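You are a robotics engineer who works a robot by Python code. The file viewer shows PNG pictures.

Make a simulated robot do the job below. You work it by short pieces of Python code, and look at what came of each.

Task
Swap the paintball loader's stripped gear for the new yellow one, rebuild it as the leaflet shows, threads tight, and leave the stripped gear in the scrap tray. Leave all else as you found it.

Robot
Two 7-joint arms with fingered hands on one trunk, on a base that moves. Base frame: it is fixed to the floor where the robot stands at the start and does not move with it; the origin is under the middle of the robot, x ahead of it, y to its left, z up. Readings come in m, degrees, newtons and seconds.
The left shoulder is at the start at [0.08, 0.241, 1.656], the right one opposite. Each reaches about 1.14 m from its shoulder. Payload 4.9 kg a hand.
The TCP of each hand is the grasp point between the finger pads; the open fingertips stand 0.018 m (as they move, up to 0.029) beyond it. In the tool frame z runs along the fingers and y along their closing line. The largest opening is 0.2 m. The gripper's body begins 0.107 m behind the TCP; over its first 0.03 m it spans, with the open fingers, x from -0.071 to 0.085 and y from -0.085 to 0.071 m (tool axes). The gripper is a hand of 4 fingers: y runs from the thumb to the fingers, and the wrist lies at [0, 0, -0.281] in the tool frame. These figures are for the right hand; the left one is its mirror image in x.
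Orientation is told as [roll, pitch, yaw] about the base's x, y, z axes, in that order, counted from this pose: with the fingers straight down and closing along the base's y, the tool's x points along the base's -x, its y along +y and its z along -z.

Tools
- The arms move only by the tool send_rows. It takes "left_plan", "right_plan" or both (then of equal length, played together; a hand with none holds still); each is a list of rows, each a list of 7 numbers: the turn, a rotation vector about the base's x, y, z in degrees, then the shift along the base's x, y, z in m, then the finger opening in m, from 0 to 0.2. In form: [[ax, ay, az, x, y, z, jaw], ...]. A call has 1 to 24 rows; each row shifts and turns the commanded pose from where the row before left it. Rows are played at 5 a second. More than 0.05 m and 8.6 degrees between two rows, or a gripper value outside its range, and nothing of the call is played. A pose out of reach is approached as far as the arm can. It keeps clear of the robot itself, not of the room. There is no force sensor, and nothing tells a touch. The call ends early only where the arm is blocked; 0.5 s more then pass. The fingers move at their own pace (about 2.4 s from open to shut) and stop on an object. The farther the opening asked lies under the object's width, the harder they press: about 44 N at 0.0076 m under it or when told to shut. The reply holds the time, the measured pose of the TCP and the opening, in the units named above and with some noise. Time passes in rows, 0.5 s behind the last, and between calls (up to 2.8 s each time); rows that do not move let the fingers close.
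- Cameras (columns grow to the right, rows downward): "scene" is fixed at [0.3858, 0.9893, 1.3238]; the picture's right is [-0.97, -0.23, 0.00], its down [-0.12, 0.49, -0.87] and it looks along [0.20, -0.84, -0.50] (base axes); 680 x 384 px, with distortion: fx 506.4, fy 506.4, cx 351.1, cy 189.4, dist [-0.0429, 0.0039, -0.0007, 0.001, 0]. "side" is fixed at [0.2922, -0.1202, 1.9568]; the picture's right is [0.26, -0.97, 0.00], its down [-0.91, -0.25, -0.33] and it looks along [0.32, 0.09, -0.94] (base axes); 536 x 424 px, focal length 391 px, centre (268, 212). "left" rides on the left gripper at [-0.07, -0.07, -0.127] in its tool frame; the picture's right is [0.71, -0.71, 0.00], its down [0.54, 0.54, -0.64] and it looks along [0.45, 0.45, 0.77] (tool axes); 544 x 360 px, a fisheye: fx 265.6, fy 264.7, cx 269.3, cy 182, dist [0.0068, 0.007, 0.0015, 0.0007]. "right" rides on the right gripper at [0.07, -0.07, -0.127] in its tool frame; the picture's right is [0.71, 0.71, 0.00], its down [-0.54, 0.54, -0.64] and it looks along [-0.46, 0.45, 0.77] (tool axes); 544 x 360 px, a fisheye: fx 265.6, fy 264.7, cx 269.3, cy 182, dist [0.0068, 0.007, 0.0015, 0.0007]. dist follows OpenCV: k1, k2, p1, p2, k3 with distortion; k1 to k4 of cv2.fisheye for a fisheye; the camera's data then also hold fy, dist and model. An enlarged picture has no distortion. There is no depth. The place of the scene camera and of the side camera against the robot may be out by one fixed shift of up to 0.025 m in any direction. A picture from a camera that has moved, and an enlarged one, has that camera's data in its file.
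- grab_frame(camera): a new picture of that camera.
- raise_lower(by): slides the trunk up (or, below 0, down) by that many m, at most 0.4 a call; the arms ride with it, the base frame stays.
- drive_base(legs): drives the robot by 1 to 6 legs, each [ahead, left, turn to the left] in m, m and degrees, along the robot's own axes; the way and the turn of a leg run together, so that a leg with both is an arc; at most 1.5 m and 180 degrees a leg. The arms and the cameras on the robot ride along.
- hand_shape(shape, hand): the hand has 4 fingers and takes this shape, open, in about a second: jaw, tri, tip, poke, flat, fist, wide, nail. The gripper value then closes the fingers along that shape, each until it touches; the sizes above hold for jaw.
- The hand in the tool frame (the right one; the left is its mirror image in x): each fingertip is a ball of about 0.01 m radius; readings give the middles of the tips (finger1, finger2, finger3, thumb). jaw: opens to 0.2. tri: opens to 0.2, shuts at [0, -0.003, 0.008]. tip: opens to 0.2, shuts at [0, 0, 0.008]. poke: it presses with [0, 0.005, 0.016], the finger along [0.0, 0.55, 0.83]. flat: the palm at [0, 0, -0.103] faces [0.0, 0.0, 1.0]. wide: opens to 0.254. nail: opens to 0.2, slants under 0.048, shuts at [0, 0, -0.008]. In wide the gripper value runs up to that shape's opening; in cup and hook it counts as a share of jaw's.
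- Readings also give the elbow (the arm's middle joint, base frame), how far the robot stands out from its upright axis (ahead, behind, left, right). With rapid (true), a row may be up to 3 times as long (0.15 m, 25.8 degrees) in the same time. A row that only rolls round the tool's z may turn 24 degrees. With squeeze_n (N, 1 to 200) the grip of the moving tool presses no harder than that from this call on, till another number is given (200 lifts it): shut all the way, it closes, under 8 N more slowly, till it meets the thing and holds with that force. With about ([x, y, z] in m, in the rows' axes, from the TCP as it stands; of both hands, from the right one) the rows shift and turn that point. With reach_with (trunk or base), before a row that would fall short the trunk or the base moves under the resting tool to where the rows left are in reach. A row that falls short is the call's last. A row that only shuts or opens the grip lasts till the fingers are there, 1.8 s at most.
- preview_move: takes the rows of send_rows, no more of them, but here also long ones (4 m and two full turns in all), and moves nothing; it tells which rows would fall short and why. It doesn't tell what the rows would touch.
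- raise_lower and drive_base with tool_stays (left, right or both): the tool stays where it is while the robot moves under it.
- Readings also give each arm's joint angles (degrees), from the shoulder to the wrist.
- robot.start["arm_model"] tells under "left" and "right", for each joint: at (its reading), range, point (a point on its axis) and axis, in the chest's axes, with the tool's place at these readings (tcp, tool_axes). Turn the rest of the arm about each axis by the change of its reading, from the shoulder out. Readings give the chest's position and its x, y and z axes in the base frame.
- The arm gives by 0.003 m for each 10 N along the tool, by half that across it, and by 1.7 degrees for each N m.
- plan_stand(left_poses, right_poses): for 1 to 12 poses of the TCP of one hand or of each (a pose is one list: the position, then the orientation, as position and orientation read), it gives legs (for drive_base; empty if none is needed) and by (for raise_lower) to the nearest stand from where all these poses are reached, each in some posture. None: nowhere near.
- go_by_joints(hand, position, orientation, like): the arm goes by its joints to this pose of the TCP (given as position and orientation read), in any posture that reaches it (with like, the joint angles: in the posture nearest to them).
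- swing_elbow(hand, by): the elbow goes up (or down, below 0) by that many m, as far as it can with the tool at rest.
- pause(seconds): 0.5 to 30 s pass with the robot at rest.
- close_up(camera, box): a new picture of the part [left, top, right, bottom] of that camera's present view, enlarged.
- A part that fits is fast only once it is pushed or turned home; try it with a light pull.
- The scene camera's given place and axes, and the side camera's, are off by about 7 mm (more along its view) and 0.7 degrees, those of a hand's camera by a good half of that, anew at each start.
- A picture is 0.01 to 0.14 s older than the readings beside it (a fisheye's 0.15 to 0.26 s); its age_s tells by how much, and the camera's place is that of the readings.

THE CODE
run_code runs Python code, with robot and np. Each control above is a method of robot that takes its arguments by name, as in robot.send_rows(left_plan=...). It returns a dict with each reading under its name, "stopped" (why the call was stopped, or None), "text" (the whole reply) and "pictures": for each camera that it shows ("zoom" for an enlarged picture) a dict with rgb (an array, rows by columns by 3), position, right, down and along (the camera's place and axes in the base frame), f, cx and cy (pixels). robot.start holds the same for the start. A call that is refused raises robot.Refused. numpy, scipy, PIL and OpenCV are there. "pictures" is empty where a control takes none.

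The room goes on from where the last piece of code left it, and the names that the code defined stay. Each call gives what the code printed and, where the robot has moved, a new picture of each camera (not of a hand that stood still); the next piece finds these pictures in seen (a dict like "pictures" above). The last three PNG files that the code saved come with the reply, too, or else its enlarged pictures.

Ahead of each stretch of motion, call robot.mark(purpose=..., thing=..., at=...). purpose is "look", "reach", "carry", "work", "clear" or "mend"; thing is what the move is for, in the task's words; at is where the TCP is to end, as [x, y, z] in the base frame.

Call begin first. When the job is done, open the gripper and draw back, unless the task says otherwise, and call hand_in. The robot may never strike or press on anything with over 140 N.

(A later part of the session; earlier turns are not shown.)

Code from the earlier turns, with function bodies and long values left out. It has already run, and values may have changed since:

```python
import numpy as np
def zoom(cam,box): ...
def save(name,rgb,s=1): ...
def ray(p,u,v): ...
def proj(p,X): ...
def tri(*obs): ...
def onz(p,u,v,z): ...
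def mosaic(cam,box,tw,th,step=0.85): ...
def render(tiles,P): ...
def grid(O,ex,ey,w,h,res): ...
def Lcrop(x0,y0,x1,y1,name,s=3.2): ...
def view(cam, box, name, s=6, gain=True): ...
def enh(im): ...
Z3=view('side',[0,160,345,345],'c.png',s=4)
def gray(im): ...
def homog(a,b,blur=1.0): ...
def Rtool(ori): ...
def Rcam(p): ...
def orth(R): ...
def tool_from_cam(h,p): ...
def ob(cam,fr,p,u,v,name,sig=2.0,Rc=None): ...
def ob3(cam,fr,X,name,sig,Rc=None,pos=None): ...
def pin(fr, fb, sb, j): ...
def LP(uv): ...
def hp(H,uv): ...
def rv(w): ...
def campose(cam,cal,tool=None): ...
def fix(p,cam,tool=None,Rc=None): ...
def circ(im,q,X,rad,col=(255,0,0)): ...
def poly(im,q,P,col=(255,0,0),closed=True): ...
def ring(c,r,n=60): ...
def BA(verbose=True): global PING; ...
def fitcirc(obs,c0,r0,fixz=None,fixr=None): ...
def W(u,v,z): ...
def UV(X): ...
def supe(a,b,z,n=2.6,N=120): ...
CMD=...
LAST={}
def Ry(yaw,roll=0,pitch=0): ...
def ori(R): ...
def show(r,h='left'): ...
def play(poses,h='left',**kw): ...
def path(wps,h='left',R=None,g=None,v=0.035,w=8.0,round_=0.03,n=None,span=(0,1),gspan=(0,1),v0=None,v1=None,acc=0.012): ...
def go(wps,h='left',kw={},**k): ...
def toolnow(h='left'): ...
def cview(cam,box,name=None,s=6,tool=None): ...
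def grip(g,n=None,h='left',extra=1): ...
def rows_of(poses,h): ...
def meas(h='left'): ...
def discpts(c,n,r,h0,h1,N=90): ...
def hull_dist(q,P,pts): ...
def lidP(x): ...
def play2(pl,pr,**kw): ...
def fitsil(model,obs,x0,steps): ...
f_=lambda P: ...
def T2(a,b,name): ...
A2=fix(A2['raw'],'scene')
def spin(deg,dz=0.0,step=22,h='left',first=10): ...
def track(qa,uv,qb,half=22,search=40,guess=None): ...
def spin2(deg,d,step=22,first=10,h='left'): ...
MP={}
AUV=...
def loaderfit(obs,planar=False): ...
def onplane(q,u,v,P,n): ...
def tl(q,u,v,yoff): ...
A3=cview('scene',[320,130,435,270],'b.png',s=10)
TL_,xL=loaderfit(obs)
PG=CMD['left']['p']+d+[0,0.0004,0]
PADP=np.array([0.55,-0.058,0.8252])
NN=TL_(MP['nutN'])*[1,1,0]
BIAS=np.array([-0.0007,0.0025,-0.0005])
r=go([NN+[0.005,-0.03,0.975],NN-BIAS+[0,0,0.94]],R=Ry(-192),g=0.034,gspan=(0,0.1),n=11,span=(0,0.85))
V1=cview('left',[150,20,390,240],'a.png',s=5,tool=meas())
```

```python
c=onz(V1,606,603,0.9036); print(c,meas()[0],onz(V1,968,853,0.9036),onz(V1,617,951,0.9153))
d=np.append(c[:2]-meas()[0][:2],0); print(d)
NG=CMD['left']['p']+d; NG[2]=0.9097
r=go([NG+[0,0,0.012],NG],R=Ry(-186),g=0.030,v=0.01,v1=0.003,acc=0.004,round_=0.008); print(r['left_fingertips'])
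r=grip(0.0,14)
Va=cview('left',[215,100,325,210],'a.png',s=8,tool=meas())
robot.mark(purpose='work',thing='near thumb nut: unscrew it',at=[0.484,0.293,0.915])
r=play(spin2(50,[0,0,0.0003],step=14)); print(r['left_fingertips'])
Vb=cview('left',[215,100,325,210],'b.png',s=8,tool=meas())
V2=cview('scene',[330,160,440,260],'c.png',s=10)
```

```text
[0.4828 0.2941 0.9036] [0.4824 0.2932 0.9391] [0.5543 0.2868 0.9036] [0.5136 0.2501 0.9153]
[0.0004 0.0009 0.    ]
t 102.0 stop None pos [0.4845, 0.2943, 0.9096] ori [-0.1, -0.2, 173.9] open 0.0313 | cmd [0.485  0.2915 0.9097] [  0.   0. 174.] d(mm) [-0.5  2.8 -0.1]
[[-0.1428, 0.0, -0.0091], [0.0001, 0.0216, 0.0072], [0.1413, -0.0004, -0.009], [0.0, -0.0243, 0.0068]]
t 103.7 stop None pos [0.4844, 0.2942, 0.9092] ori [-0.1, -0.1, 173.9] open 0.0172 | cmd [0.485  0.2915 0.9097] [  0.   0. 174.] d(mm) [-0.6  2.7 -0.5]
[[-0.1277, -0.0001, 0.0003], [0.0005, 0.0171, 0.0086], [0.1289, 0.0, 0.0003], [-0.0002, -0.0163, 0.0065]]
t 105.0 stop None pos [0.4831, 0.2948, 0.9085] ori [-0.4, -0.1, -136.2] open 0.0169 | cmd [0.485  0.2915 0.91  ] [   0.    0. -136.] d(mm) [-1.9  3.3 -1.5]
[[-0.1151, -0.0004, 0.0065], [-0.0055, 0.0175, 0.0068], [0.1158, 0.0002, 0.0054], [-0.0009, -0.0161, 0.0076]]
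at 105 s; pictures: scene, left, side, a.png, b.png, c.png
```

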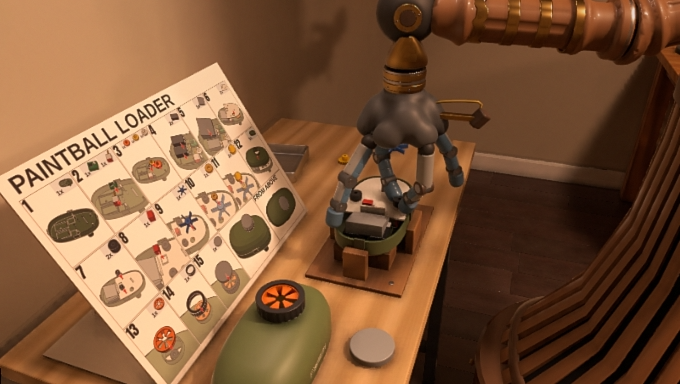

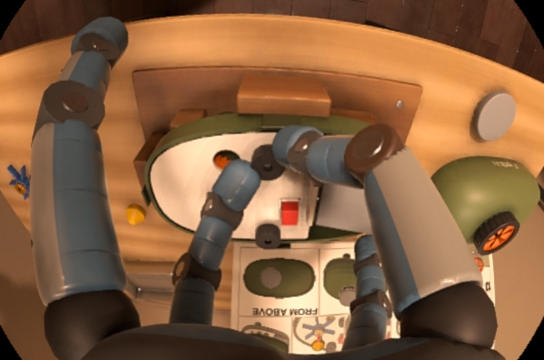

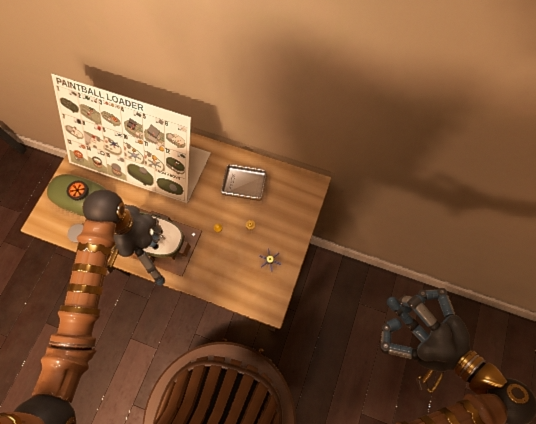

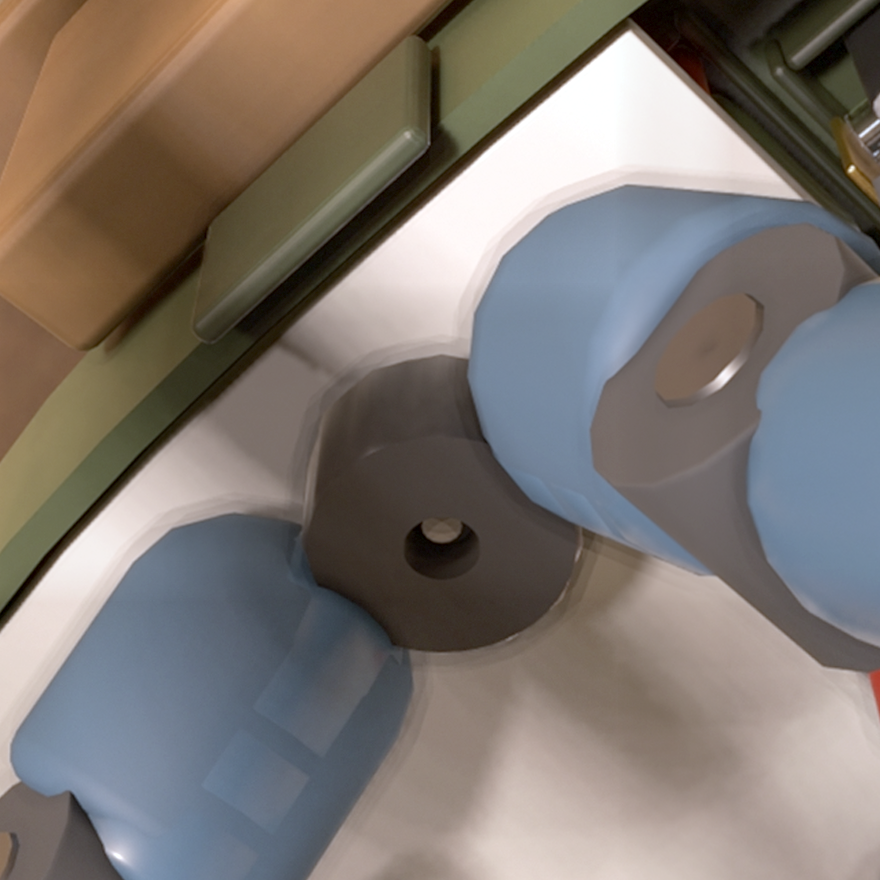

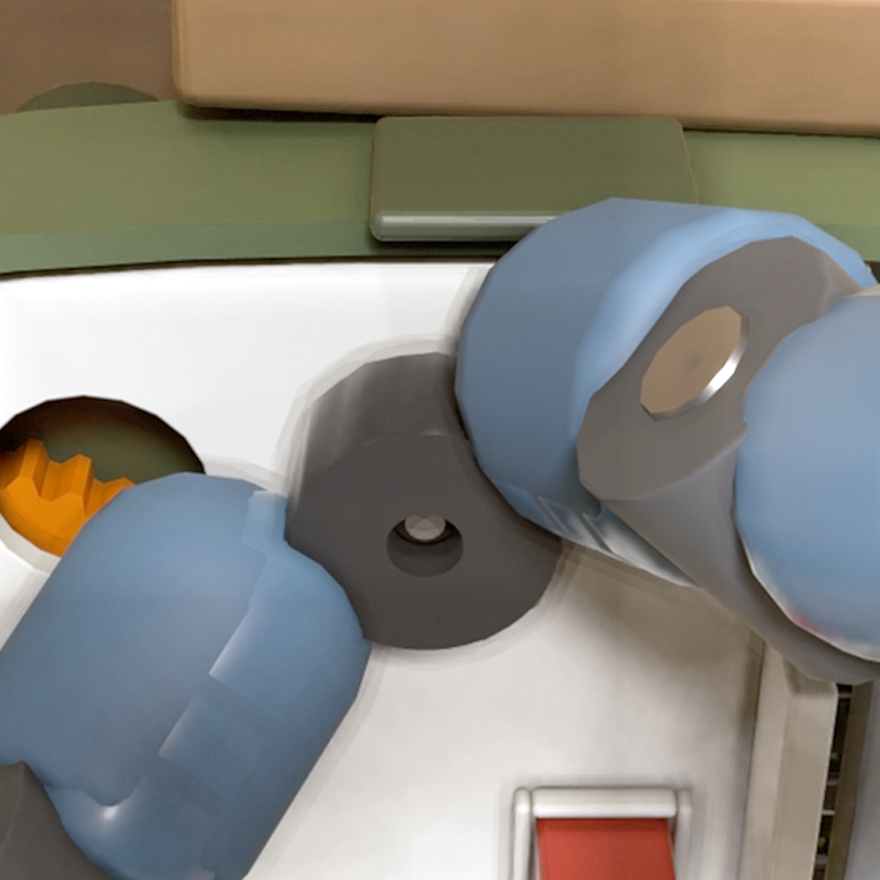

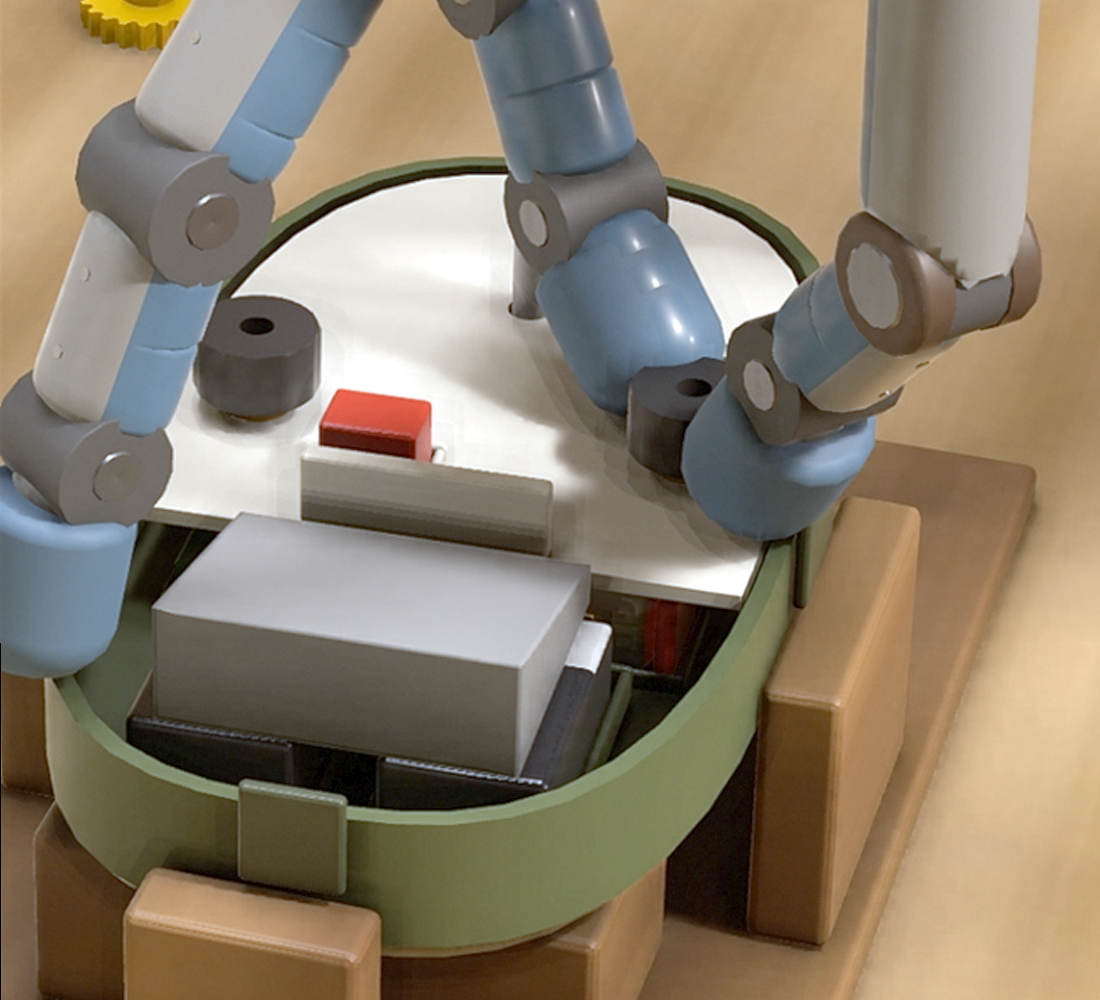

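```python
for nm,uv in [('nutF',(357,325)),('nutN',(792,389)),('plate2',(838,602)),('ramp',(612,667)),('ramp2',(247,606)),('tab',(435,800))]:
    print(nm,track(A2,uv,V2,half=16 if nm=='nutN' else 22)[1:])
r=play([(CMD['left']['p'],CMD['left']['R'],0.0148)]*3,squeeze_n=200); print(r['left_fingertips'])
Vb=cview('left',[215,100,325,210],'b.png',s=8,tool=meas())
```

```text
nutF (array([0.4001, 0.832 ], dtype=float32), 0.98)
nutN (array([ 1.7305, -1.3315], dtype=float32), 0.89)
plate2 (array([ 3.8965, -1.2423], dtype=float32), 0.96)
ramp (array([6.1936, 0.6561], dtype=float32), 0.98)
ramp2 (array([4.6875, 1.7845], dtype=float32), 0.96)
tab (array([7.2789, 1.2583], dtype=float32), 0.98)
t 106.1 stop None pos [0.4845, 0.2926, 0.9094] ori [-0.4, -0.2, -136.3] open 0.0168 | cmd [0.485  0.2915 0.91  ] [   0.    0. -136.] d(mm) [-0.5  1.1 -0.6]
[[-0.1151, -0.0004, 0.0065], [-0.0028, 0.0173, 0.0084], [0.1158, 0.0002, 0.0054], [-0.0009, -0.0161, 0.0076]]
at 106 s; pictures: scene, side, b.png
```

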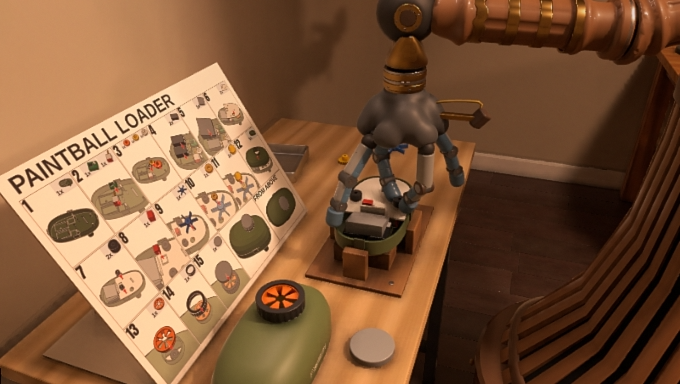

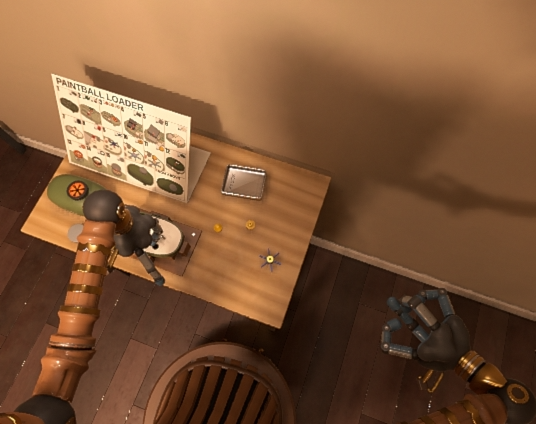

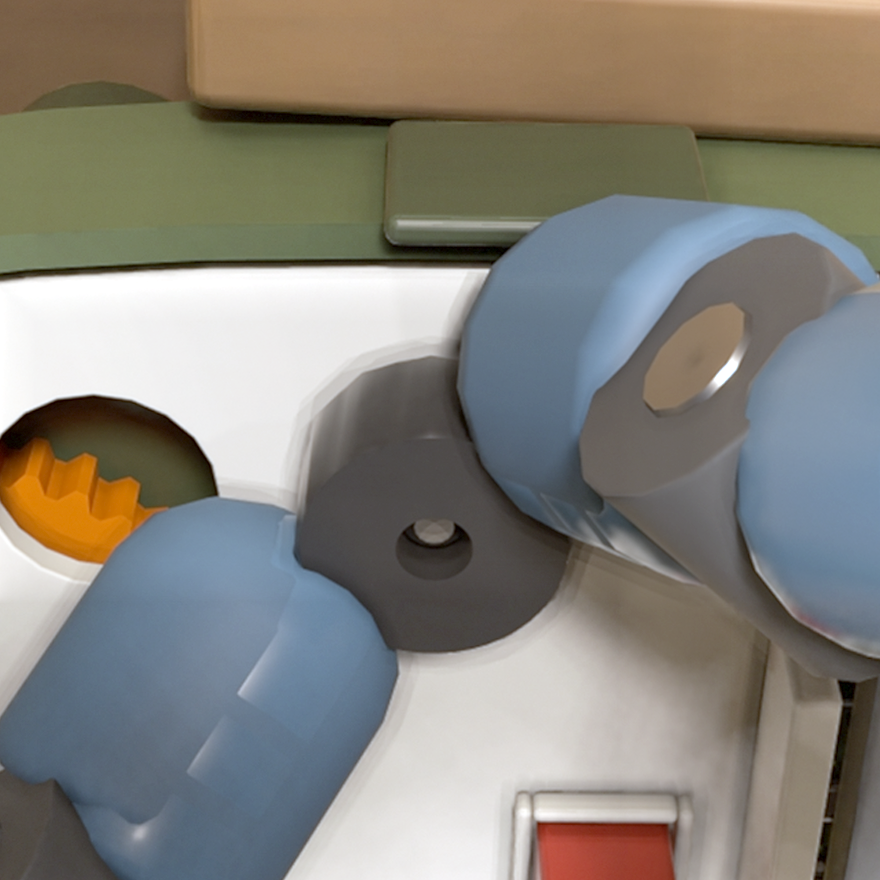

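```python
def topview(q,c,z,half=0.016,N=640):
    G=grid(np.array([c[0]+half,c[1]+half,z]),np.array([0,-1.,0]),np.array([-1.,0,0]),N,N,2*half/N)
    return render([q],G)
def stretch(im,lo=1,hi=70):
    g=im.astype(float).mean(2); a,b=np.percentile(g,[lo,hi]); return np.repeat((((g-a)/(b-a)).clip(0,1)*255)[...,None],3,2).astype(np.uint8)
def outline(q,c,z,a0,a1,r0=0.0085,r1=0.0125):
    an=np.radians(np.arange(a0,a1,0.25)); rr=np.linspace(r1,r0,200)
    P=np.stack([c[0]+rr[:,None]*np.cos(an),c[1]+rr[:,None]*np.sin(an),z+0*rr[:,None]*an],-1)
    return render([q],P)
ca=onz(Va,442,549,0.9036); cb=onz(Vb,434,550,0.9036); print(ca,cb)
c0=onz(V1,606,603,0.9036)
ims=[stretch(topview(q,c,0.9032),1,45) for q,c in[(V1,c0),(Va,ca),(Vb,cb)]]
save('a.png',np.hstack(ims))
```

```text
[0.4851 0.2935 0.9036] [0.4857 0.2921 0.9036]
at 106 s; pictures: a.png
```

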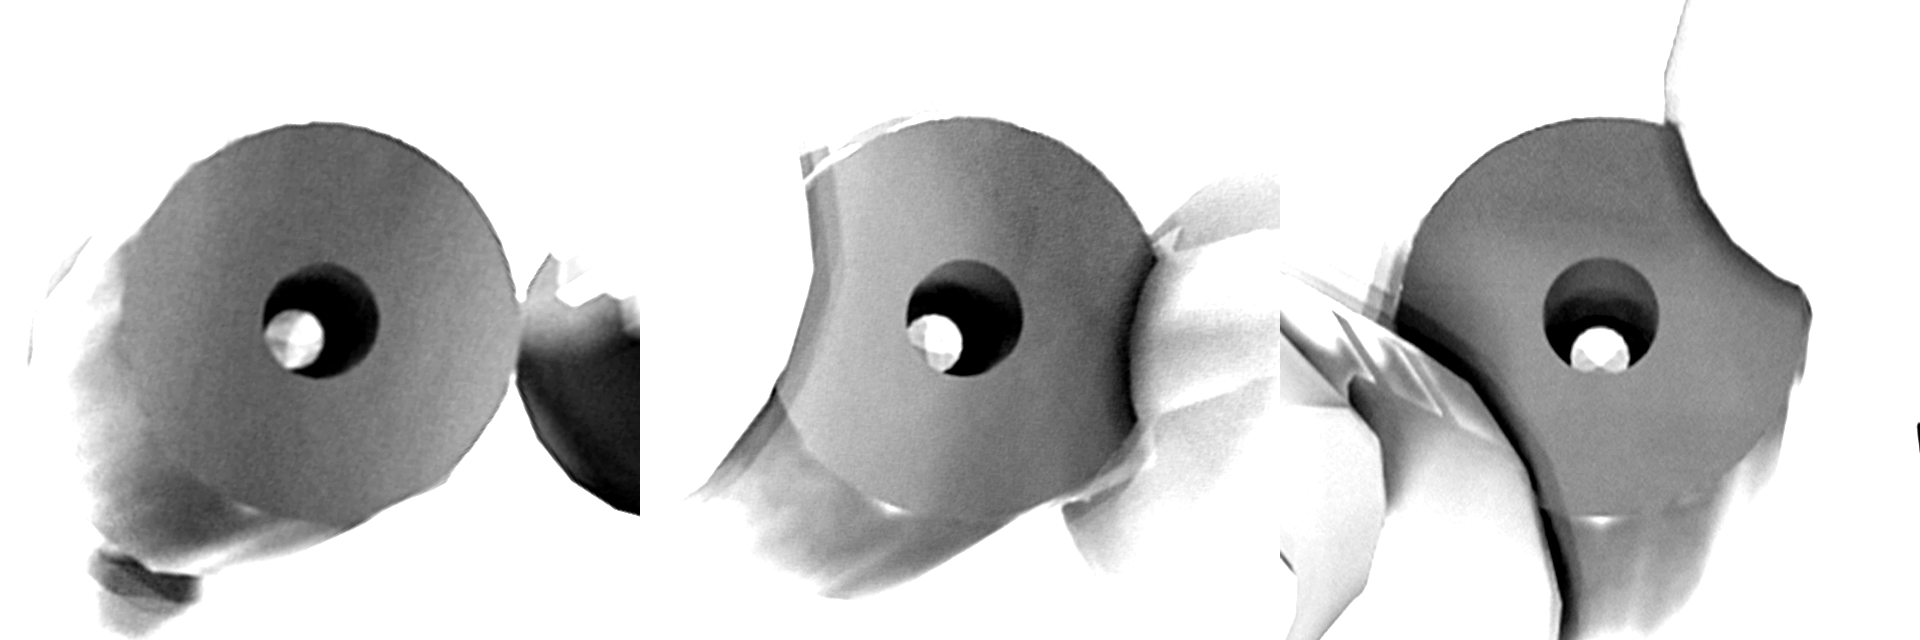

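```python
ims=[]
for q,c in[(V1,c0),(Va,ca),(Vb,cb)]:
    im=outline(q,c,0.8928,70,250,0.0088,0.0118); im=stretch(im,2,95)
    for a in range(90,250,30): im[:12,(a-70)*4]=[255,0,0]
    ims.append(im)
save('a.png',np.vstack(ims),2)
Vs=cview('scene',[388,188,412,212],'b.png',s=30)
save('c.png',stretch(A3['rgb'][650:810,710:880],1,70),5)
```

```text
at 106 s; pictures: a.png, b.png, c.png
```

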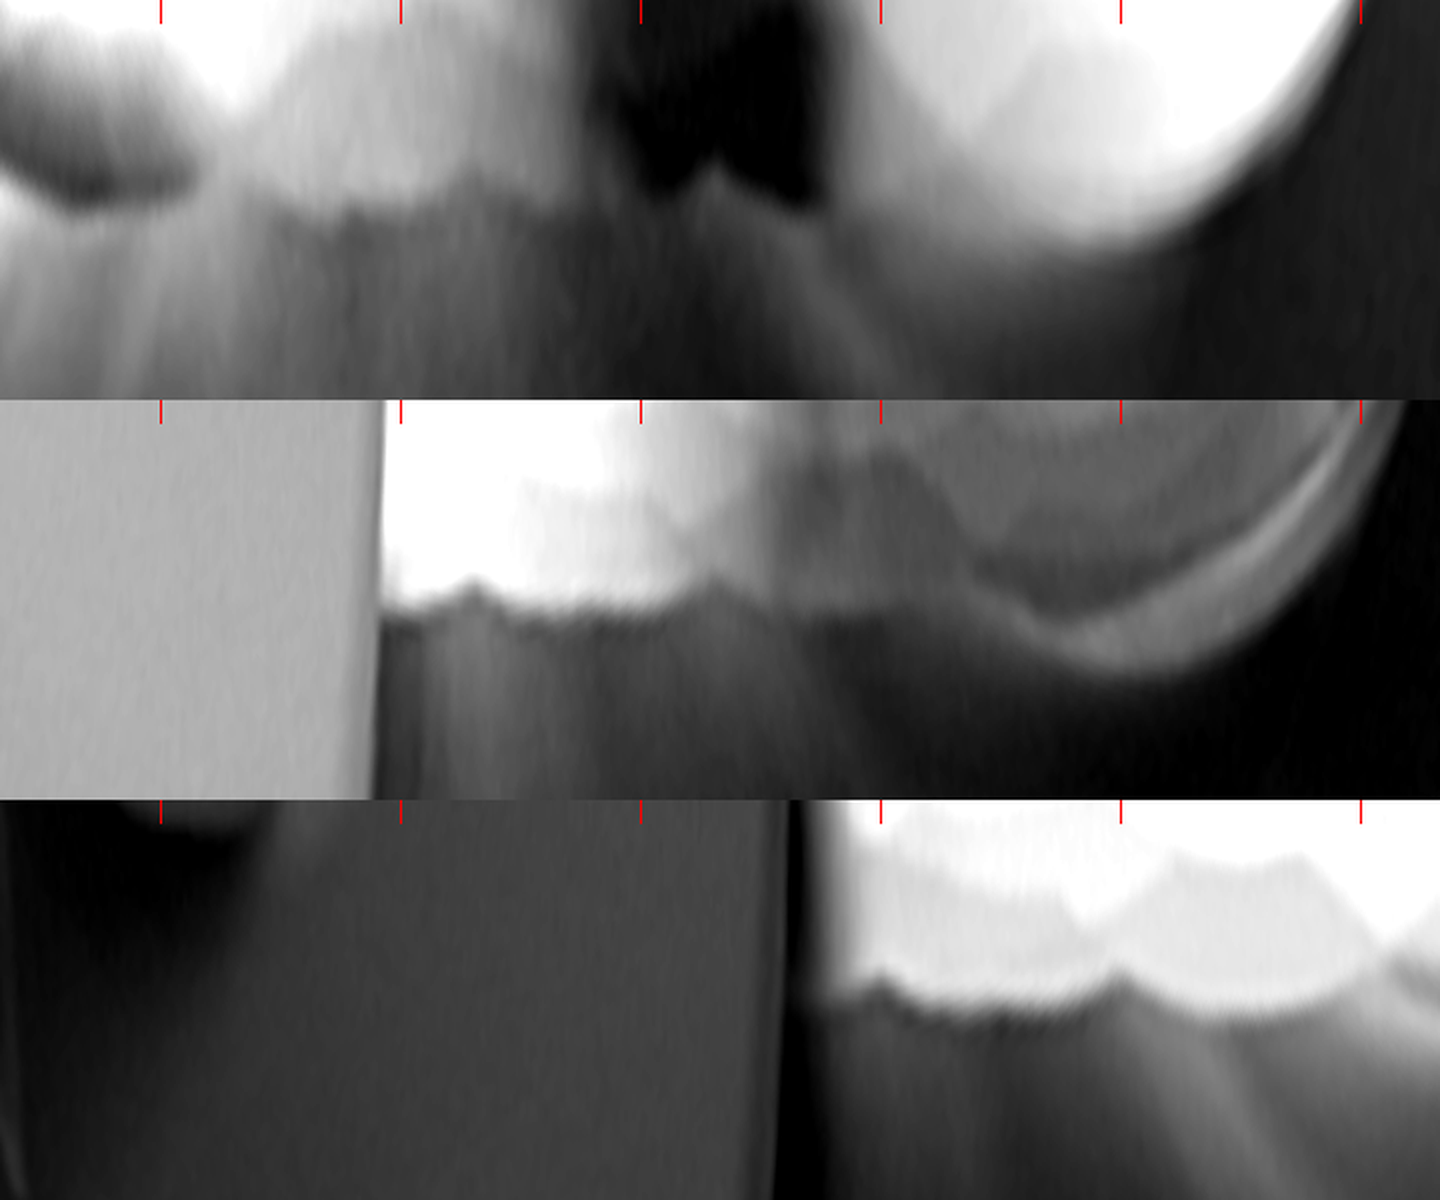

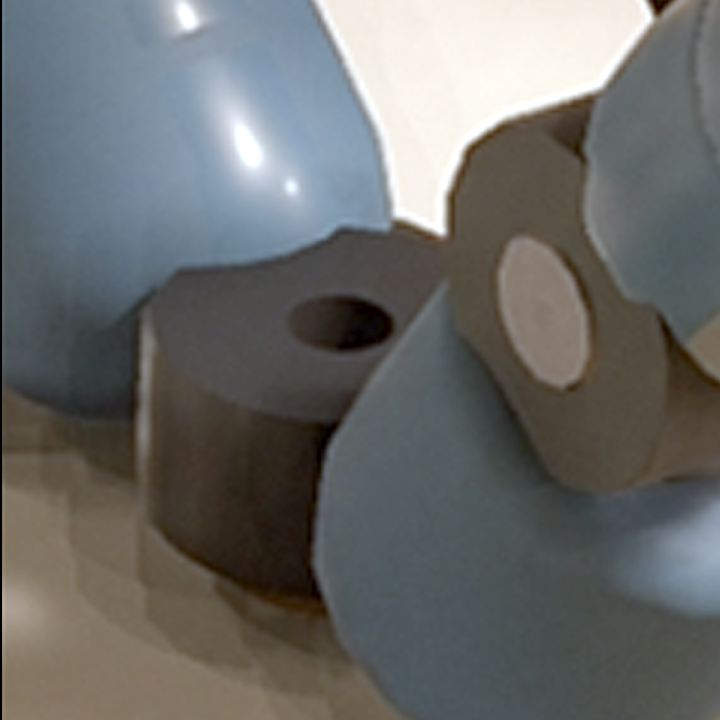

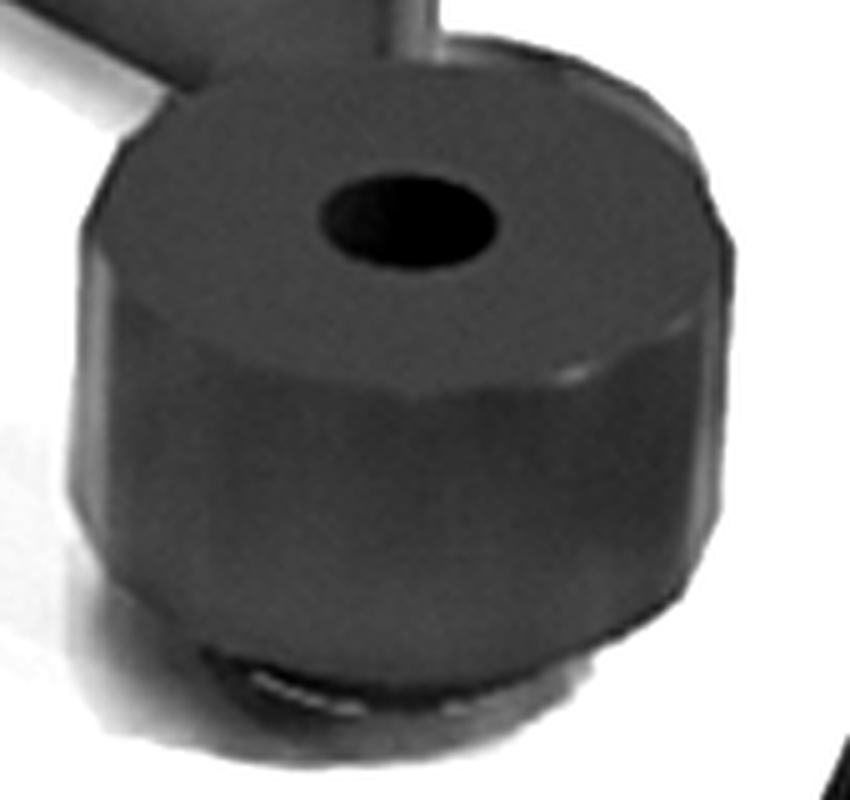

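```python
def wob(yaw,dirc=55,amp=4.5,flat=28,fade=22):
    out=0
    for sgn,ang in((1,yaw+180),(-1,yaw)):   # finger3 (+x), finger1 (-x) directions in the base
        e=abs((ang-dirc+180)%360-180); out+=sgn*amp*np.clip((flat+fade-e)/fade,0,1)
    return out
def nutpose(tipc,yaw,g,**k):
    R=Ry(yaw)@rv(np.array([0,np.radians(wob(yaw,**k)),0])); return (np.array(tipc)-R@np.array([0,0,0.008]),R,g)
def stroke(tipc,y0,y1,g,dz=0,step=15,lead=True,**k):
    n=int(np.ceil(abs(y1-y0)/step)); ys=np.linspace(y0,y1,n+1)[1:]
    if lead: ys=np.r_[y0+np.sign(y1-y0)*4,ys]
    return [nutpose(np.array(tipc)+[0,0,dz*(y-y0)/(y1-y0)],y,g,**k) for y in ys]
TC=CMD['left']['p']+[0.0005,0,-0.008+0.0005]
pl=[nutpose(TC,-136,0.0148)]+stroke(TC,-136,-30,0.0148,dz=0.0005)
r=play(pl,rapid=True); print(r['left_fingertips'])
Vb=cview('left',[215,100,325,210],'b.png',s=8,tool=meas())
V2=cview('scene',[330,160,440,260],'c.png',s=10)
```

```text
t 108.6 stop None pos [0.48, 0.2937, 0.9101] ori [-0.2, 0.2, -29.8] open 0.0168 | cmd [0.4855 0.2915 0.911 ] [  0.   0. -30.] d(mm) [-5.5  2.2 -0.9]
[[-0.1151, -0.0004, 0.0065], [0.0052, 0.0136, 0.0059], [0.1152, -0.0005, 0.0061], [0.0003, -0.0168, 0.0071]]
at 109 s; pictures: scene, left, side, b.png, c.png
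```

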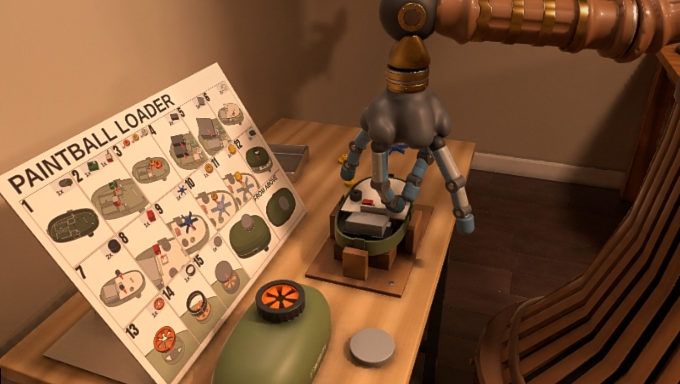

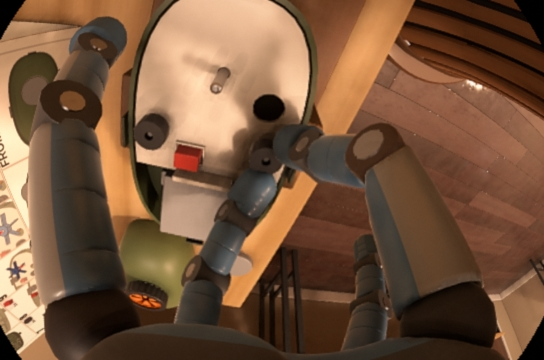

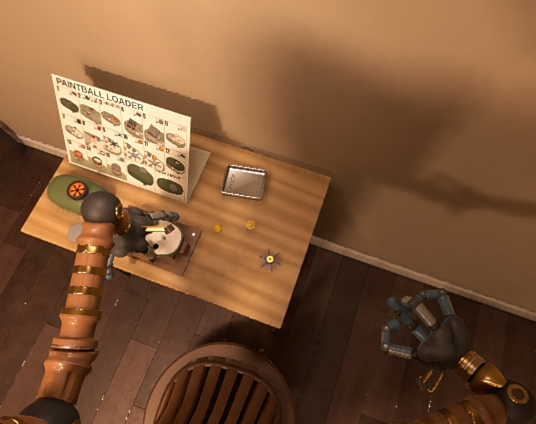

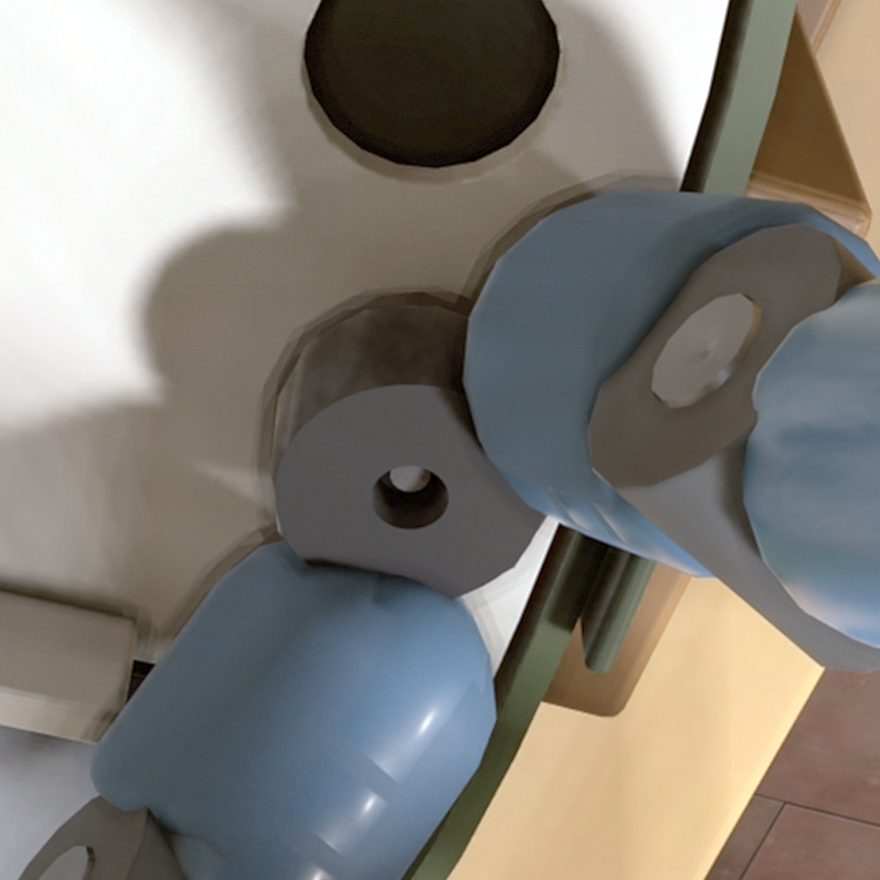

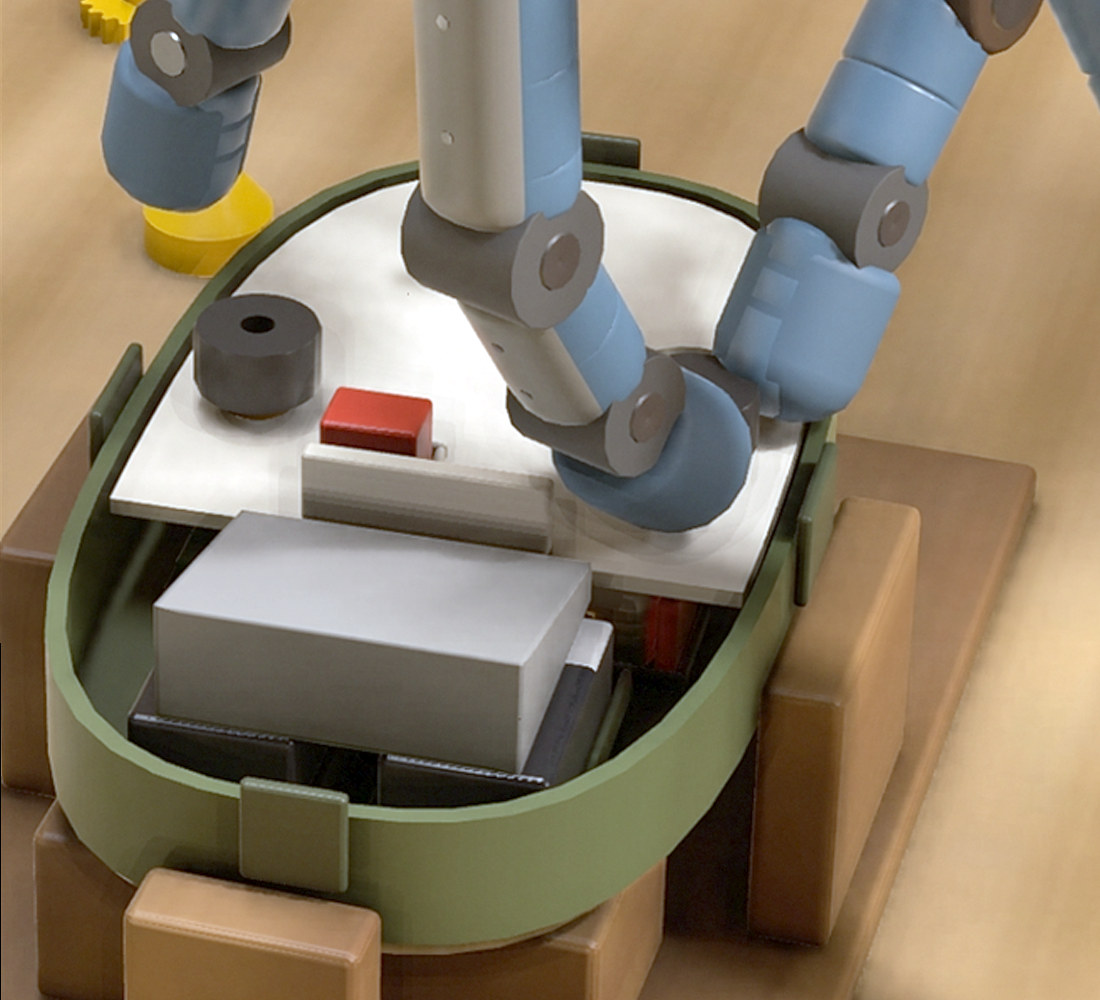

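```python
def rollto(p,y0,y1,g,step=24):
    n=int(np.ceil(abs(y1-y0)/step)); return [(np.array(p),Ry(y),g) for y in np.linspace(y0,y1,n+1)[1:]]
p=CMD['left']['p'].copy()
robot.mark(purpose='reach',thing='near thumb nut: wind back for the next turn',at=[0.485,0.292,0.923])
pl=[(p+[-0.002,0,0],Ry(-30),0.022),(p+[-0.001,0,0.001],Ry(-30),0.028),(p+[0,0,0.006],Ry(-32),0.028),(p+[0,0,0.013],Ry(-39),0.028)]
pl+=rollto(p+[0,0,0.013],-39,-235,0.028)
r=play(pl); print(r['left_fingertips'],r['left_joint angles'])
Va=cview('left',[215,100,325,210],'a.png',s=8,tool=meas())
V2=cview('scene',[330,160,440,260],'c.png',s=10)
```

```text
t 111.8 stop None pos [0.4837, 0.2937, 0.9229] ori [0.4, 0.1, 124.7] open 0.0282 | cmd [0.4855 0.2915 0.924 ] [  0.   0. 125.] d(mm) [-1.8  2.2 -1.1]
[[-0.1458, -0.0002, -0.0136], [0.0014, 0.0234, 0.0077], [0.1446, 0.0008, -0.0123], [0.0004, -0.024, 0.0083]] [18.1, -6.5, -9.2, 101.9, -0.8, -95.6, -154.3]
at 112 s; pictures: scene, left, side, a.png, c.png
```

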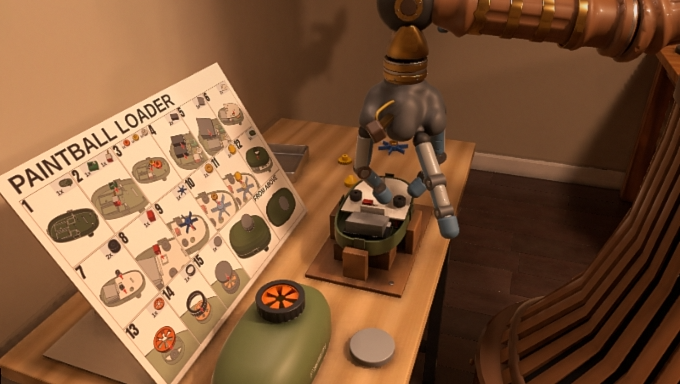

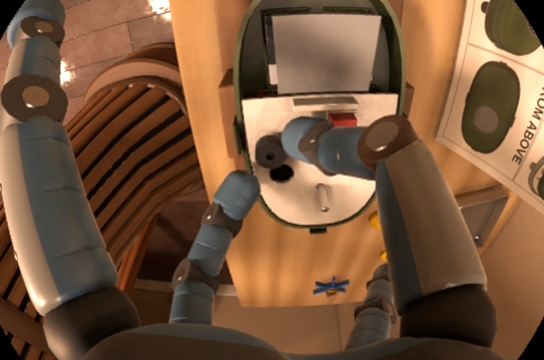

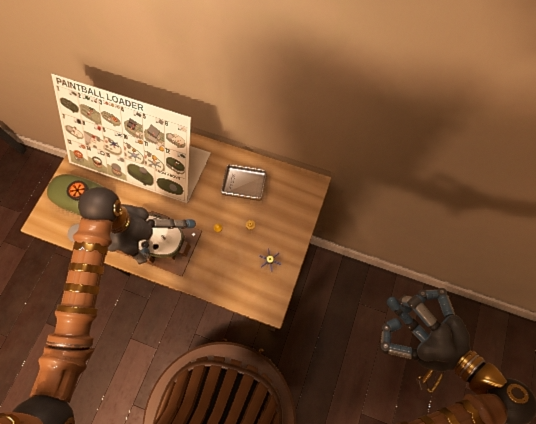

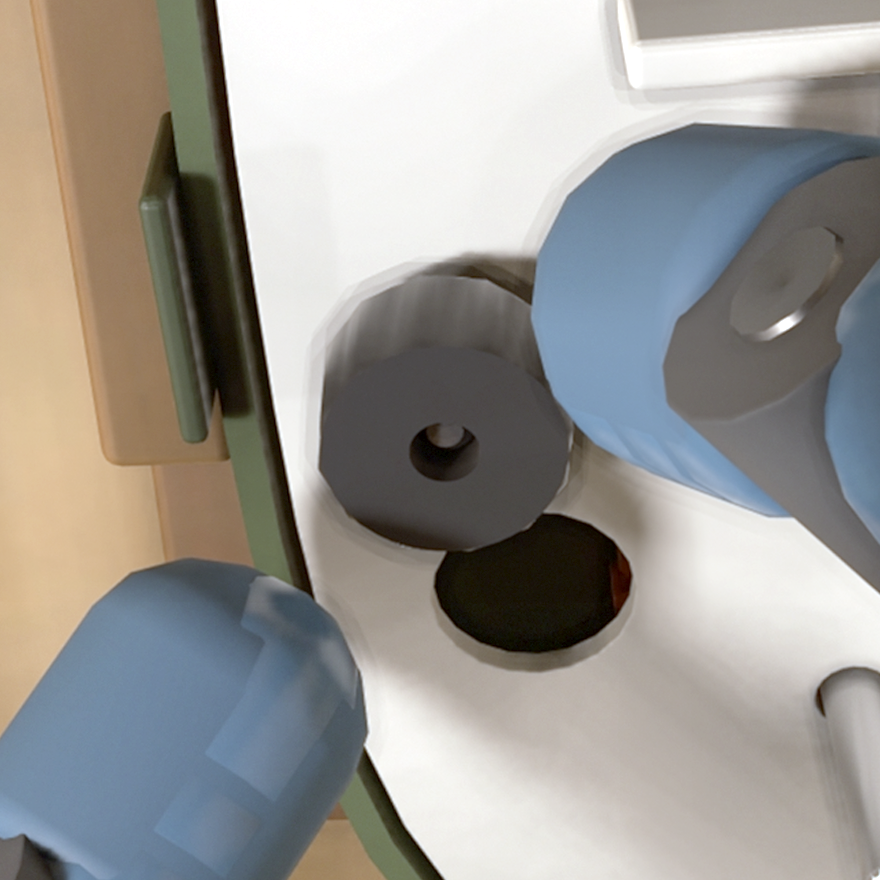

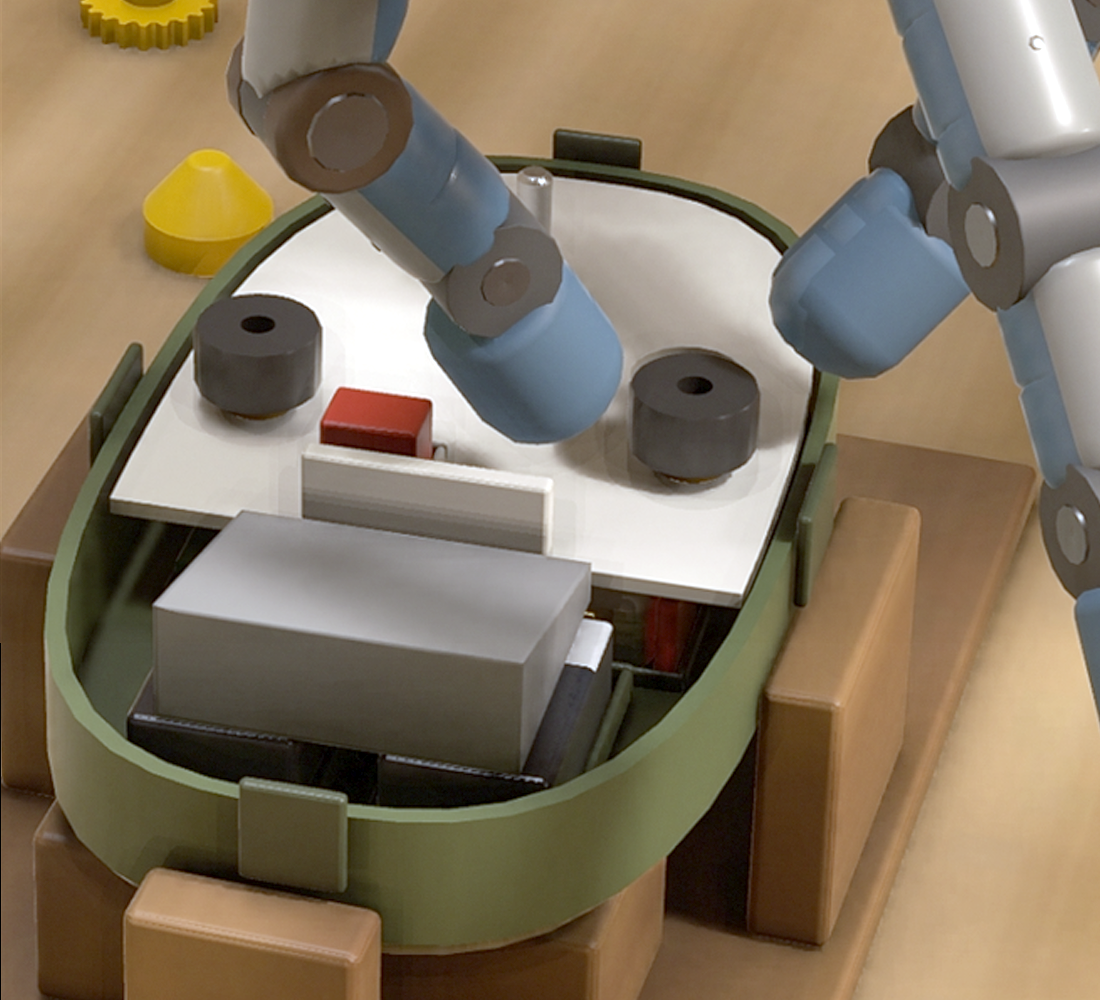

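```python
def scene_state(q,skip=()):
    """planar loader pose from the scene picture by tracking; returns the transform"""
    obs=[]
    for k in('nutF','plateF','plateN','rampA','rampB','rampC','ribF','ribN'):
        if k in skip: continue
        uv,sh,sc=track(A2,AUV[k],q,search=50)
        if sc>0.85: obs.append((q,k,uv-np.array(AUV[k])+proj(A2,MP[k])))
    print([o[1] for o in obs])
    return loaderfit(obs,planar=True)
TL_,xL=scene_state(V2)
def rise(q,k,T):
    uv,sh,sc=track(A2,AUV[k],q,half=24,search=60); P=T(MP[k]); e=uv-np.array(AUV[k])+proj(A2,MP[k])-proj(q,P)
    dz=proj(q,P+[0,0,0.001])-proj(q,P); print(k,'at',P,'px',e.round(1),'rise mm',round(float(e@dz/(dz@dz)),2),sc)
rise(V2,'nutN',TL_); rise(V2,'nutF',TL_)
c=onz(Va,444,452,0.9041); print(c,meas()[0])
```

```text
['nutF', 'plateF', 'plateN', 'rampA', 'rampB', 'rampC', 'ribF', 'ribN']
shift mm [-0.2 -0.7  0. ] rot deg [0.   0.   0.51] rms mm 0.06
nutN at [0.4837 0.2905 0.9035] px [ 0.8 -0.7] rise mm 0.14 0.95
nutF at [0.5553 0.2877 0.9038] px [0.1 0.2] rise mm -0.04 0.98
[0.4837 0.2923 0.9041] [0.4837 0.2937 0.9229]
at 112 s; pictures: none, as the robot has not moved
```

```python
TC=CMD['left']['p']+np.append(c[:2]-meas()[0][:2],0); TC[2]=0.9028
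r=go([TC+[0,0,0.008]],v=0.006,v1=0.003,g=0.025)
r=grip(0.0,8,extra=0)
robot.mark(purpose='work',thing='near thumb nut: unscrew it',at=[0.484,0.292,0.911])
r=play(stroke(TC,-235,-80,0.0,dz=0.0002,step=16),rapid=True); print(r['left_fingertips'])
Vb=cview('left',[215,100,325,210],'b.png',s=8,tool=meas())
V2=cview('scene',[330,160,440,260],'c.png',s=10)
```

```text
t 112.9 stop None pos [0.4846, 0.2919, 0.9108] ori [-0.1, 0.1, 125.0] open 0.0256 | cmd [0.4854 0.2901 0.9108] [  0.   0. 125.] d(mm) [-0.8  1.8  0. ]
t 114.2 stop None pos [0.4826, 0.2931, 0.9103] ori [0.0, 0.1, 125.0] open 0.0152 | cmd [0.4854 0.2901 0.9108] [  0.   0. 125.] d(mm) [-2.8  3.  -0.5]
[[-0.1322, -0.0003, -0.0031], [-0.0002, 0.0172, 0.008], [0.133, 0.0001, -0.0035], [-0.0003, -0.0174, 0.0084]]
t 116.9 stop None pos [0.4831, 0.2915, 0.9123] ori [-0.4, 1.2, -79.9] open 0.0142 | cmd [0.4854 0.2899 0.911 ] [  0.   1. -80.] d(mm) [-2.3  1.6  1.3]
[[-0.1158, 0.0007, 0.0062], [-0.0018, 0.0177, 0.0083], [0.1162, -0.0005, 0.0057], [-0.0002, -0.0163, 0.0077]]
at 117 s; pictures: scene, left, side, b.png, c.png
```

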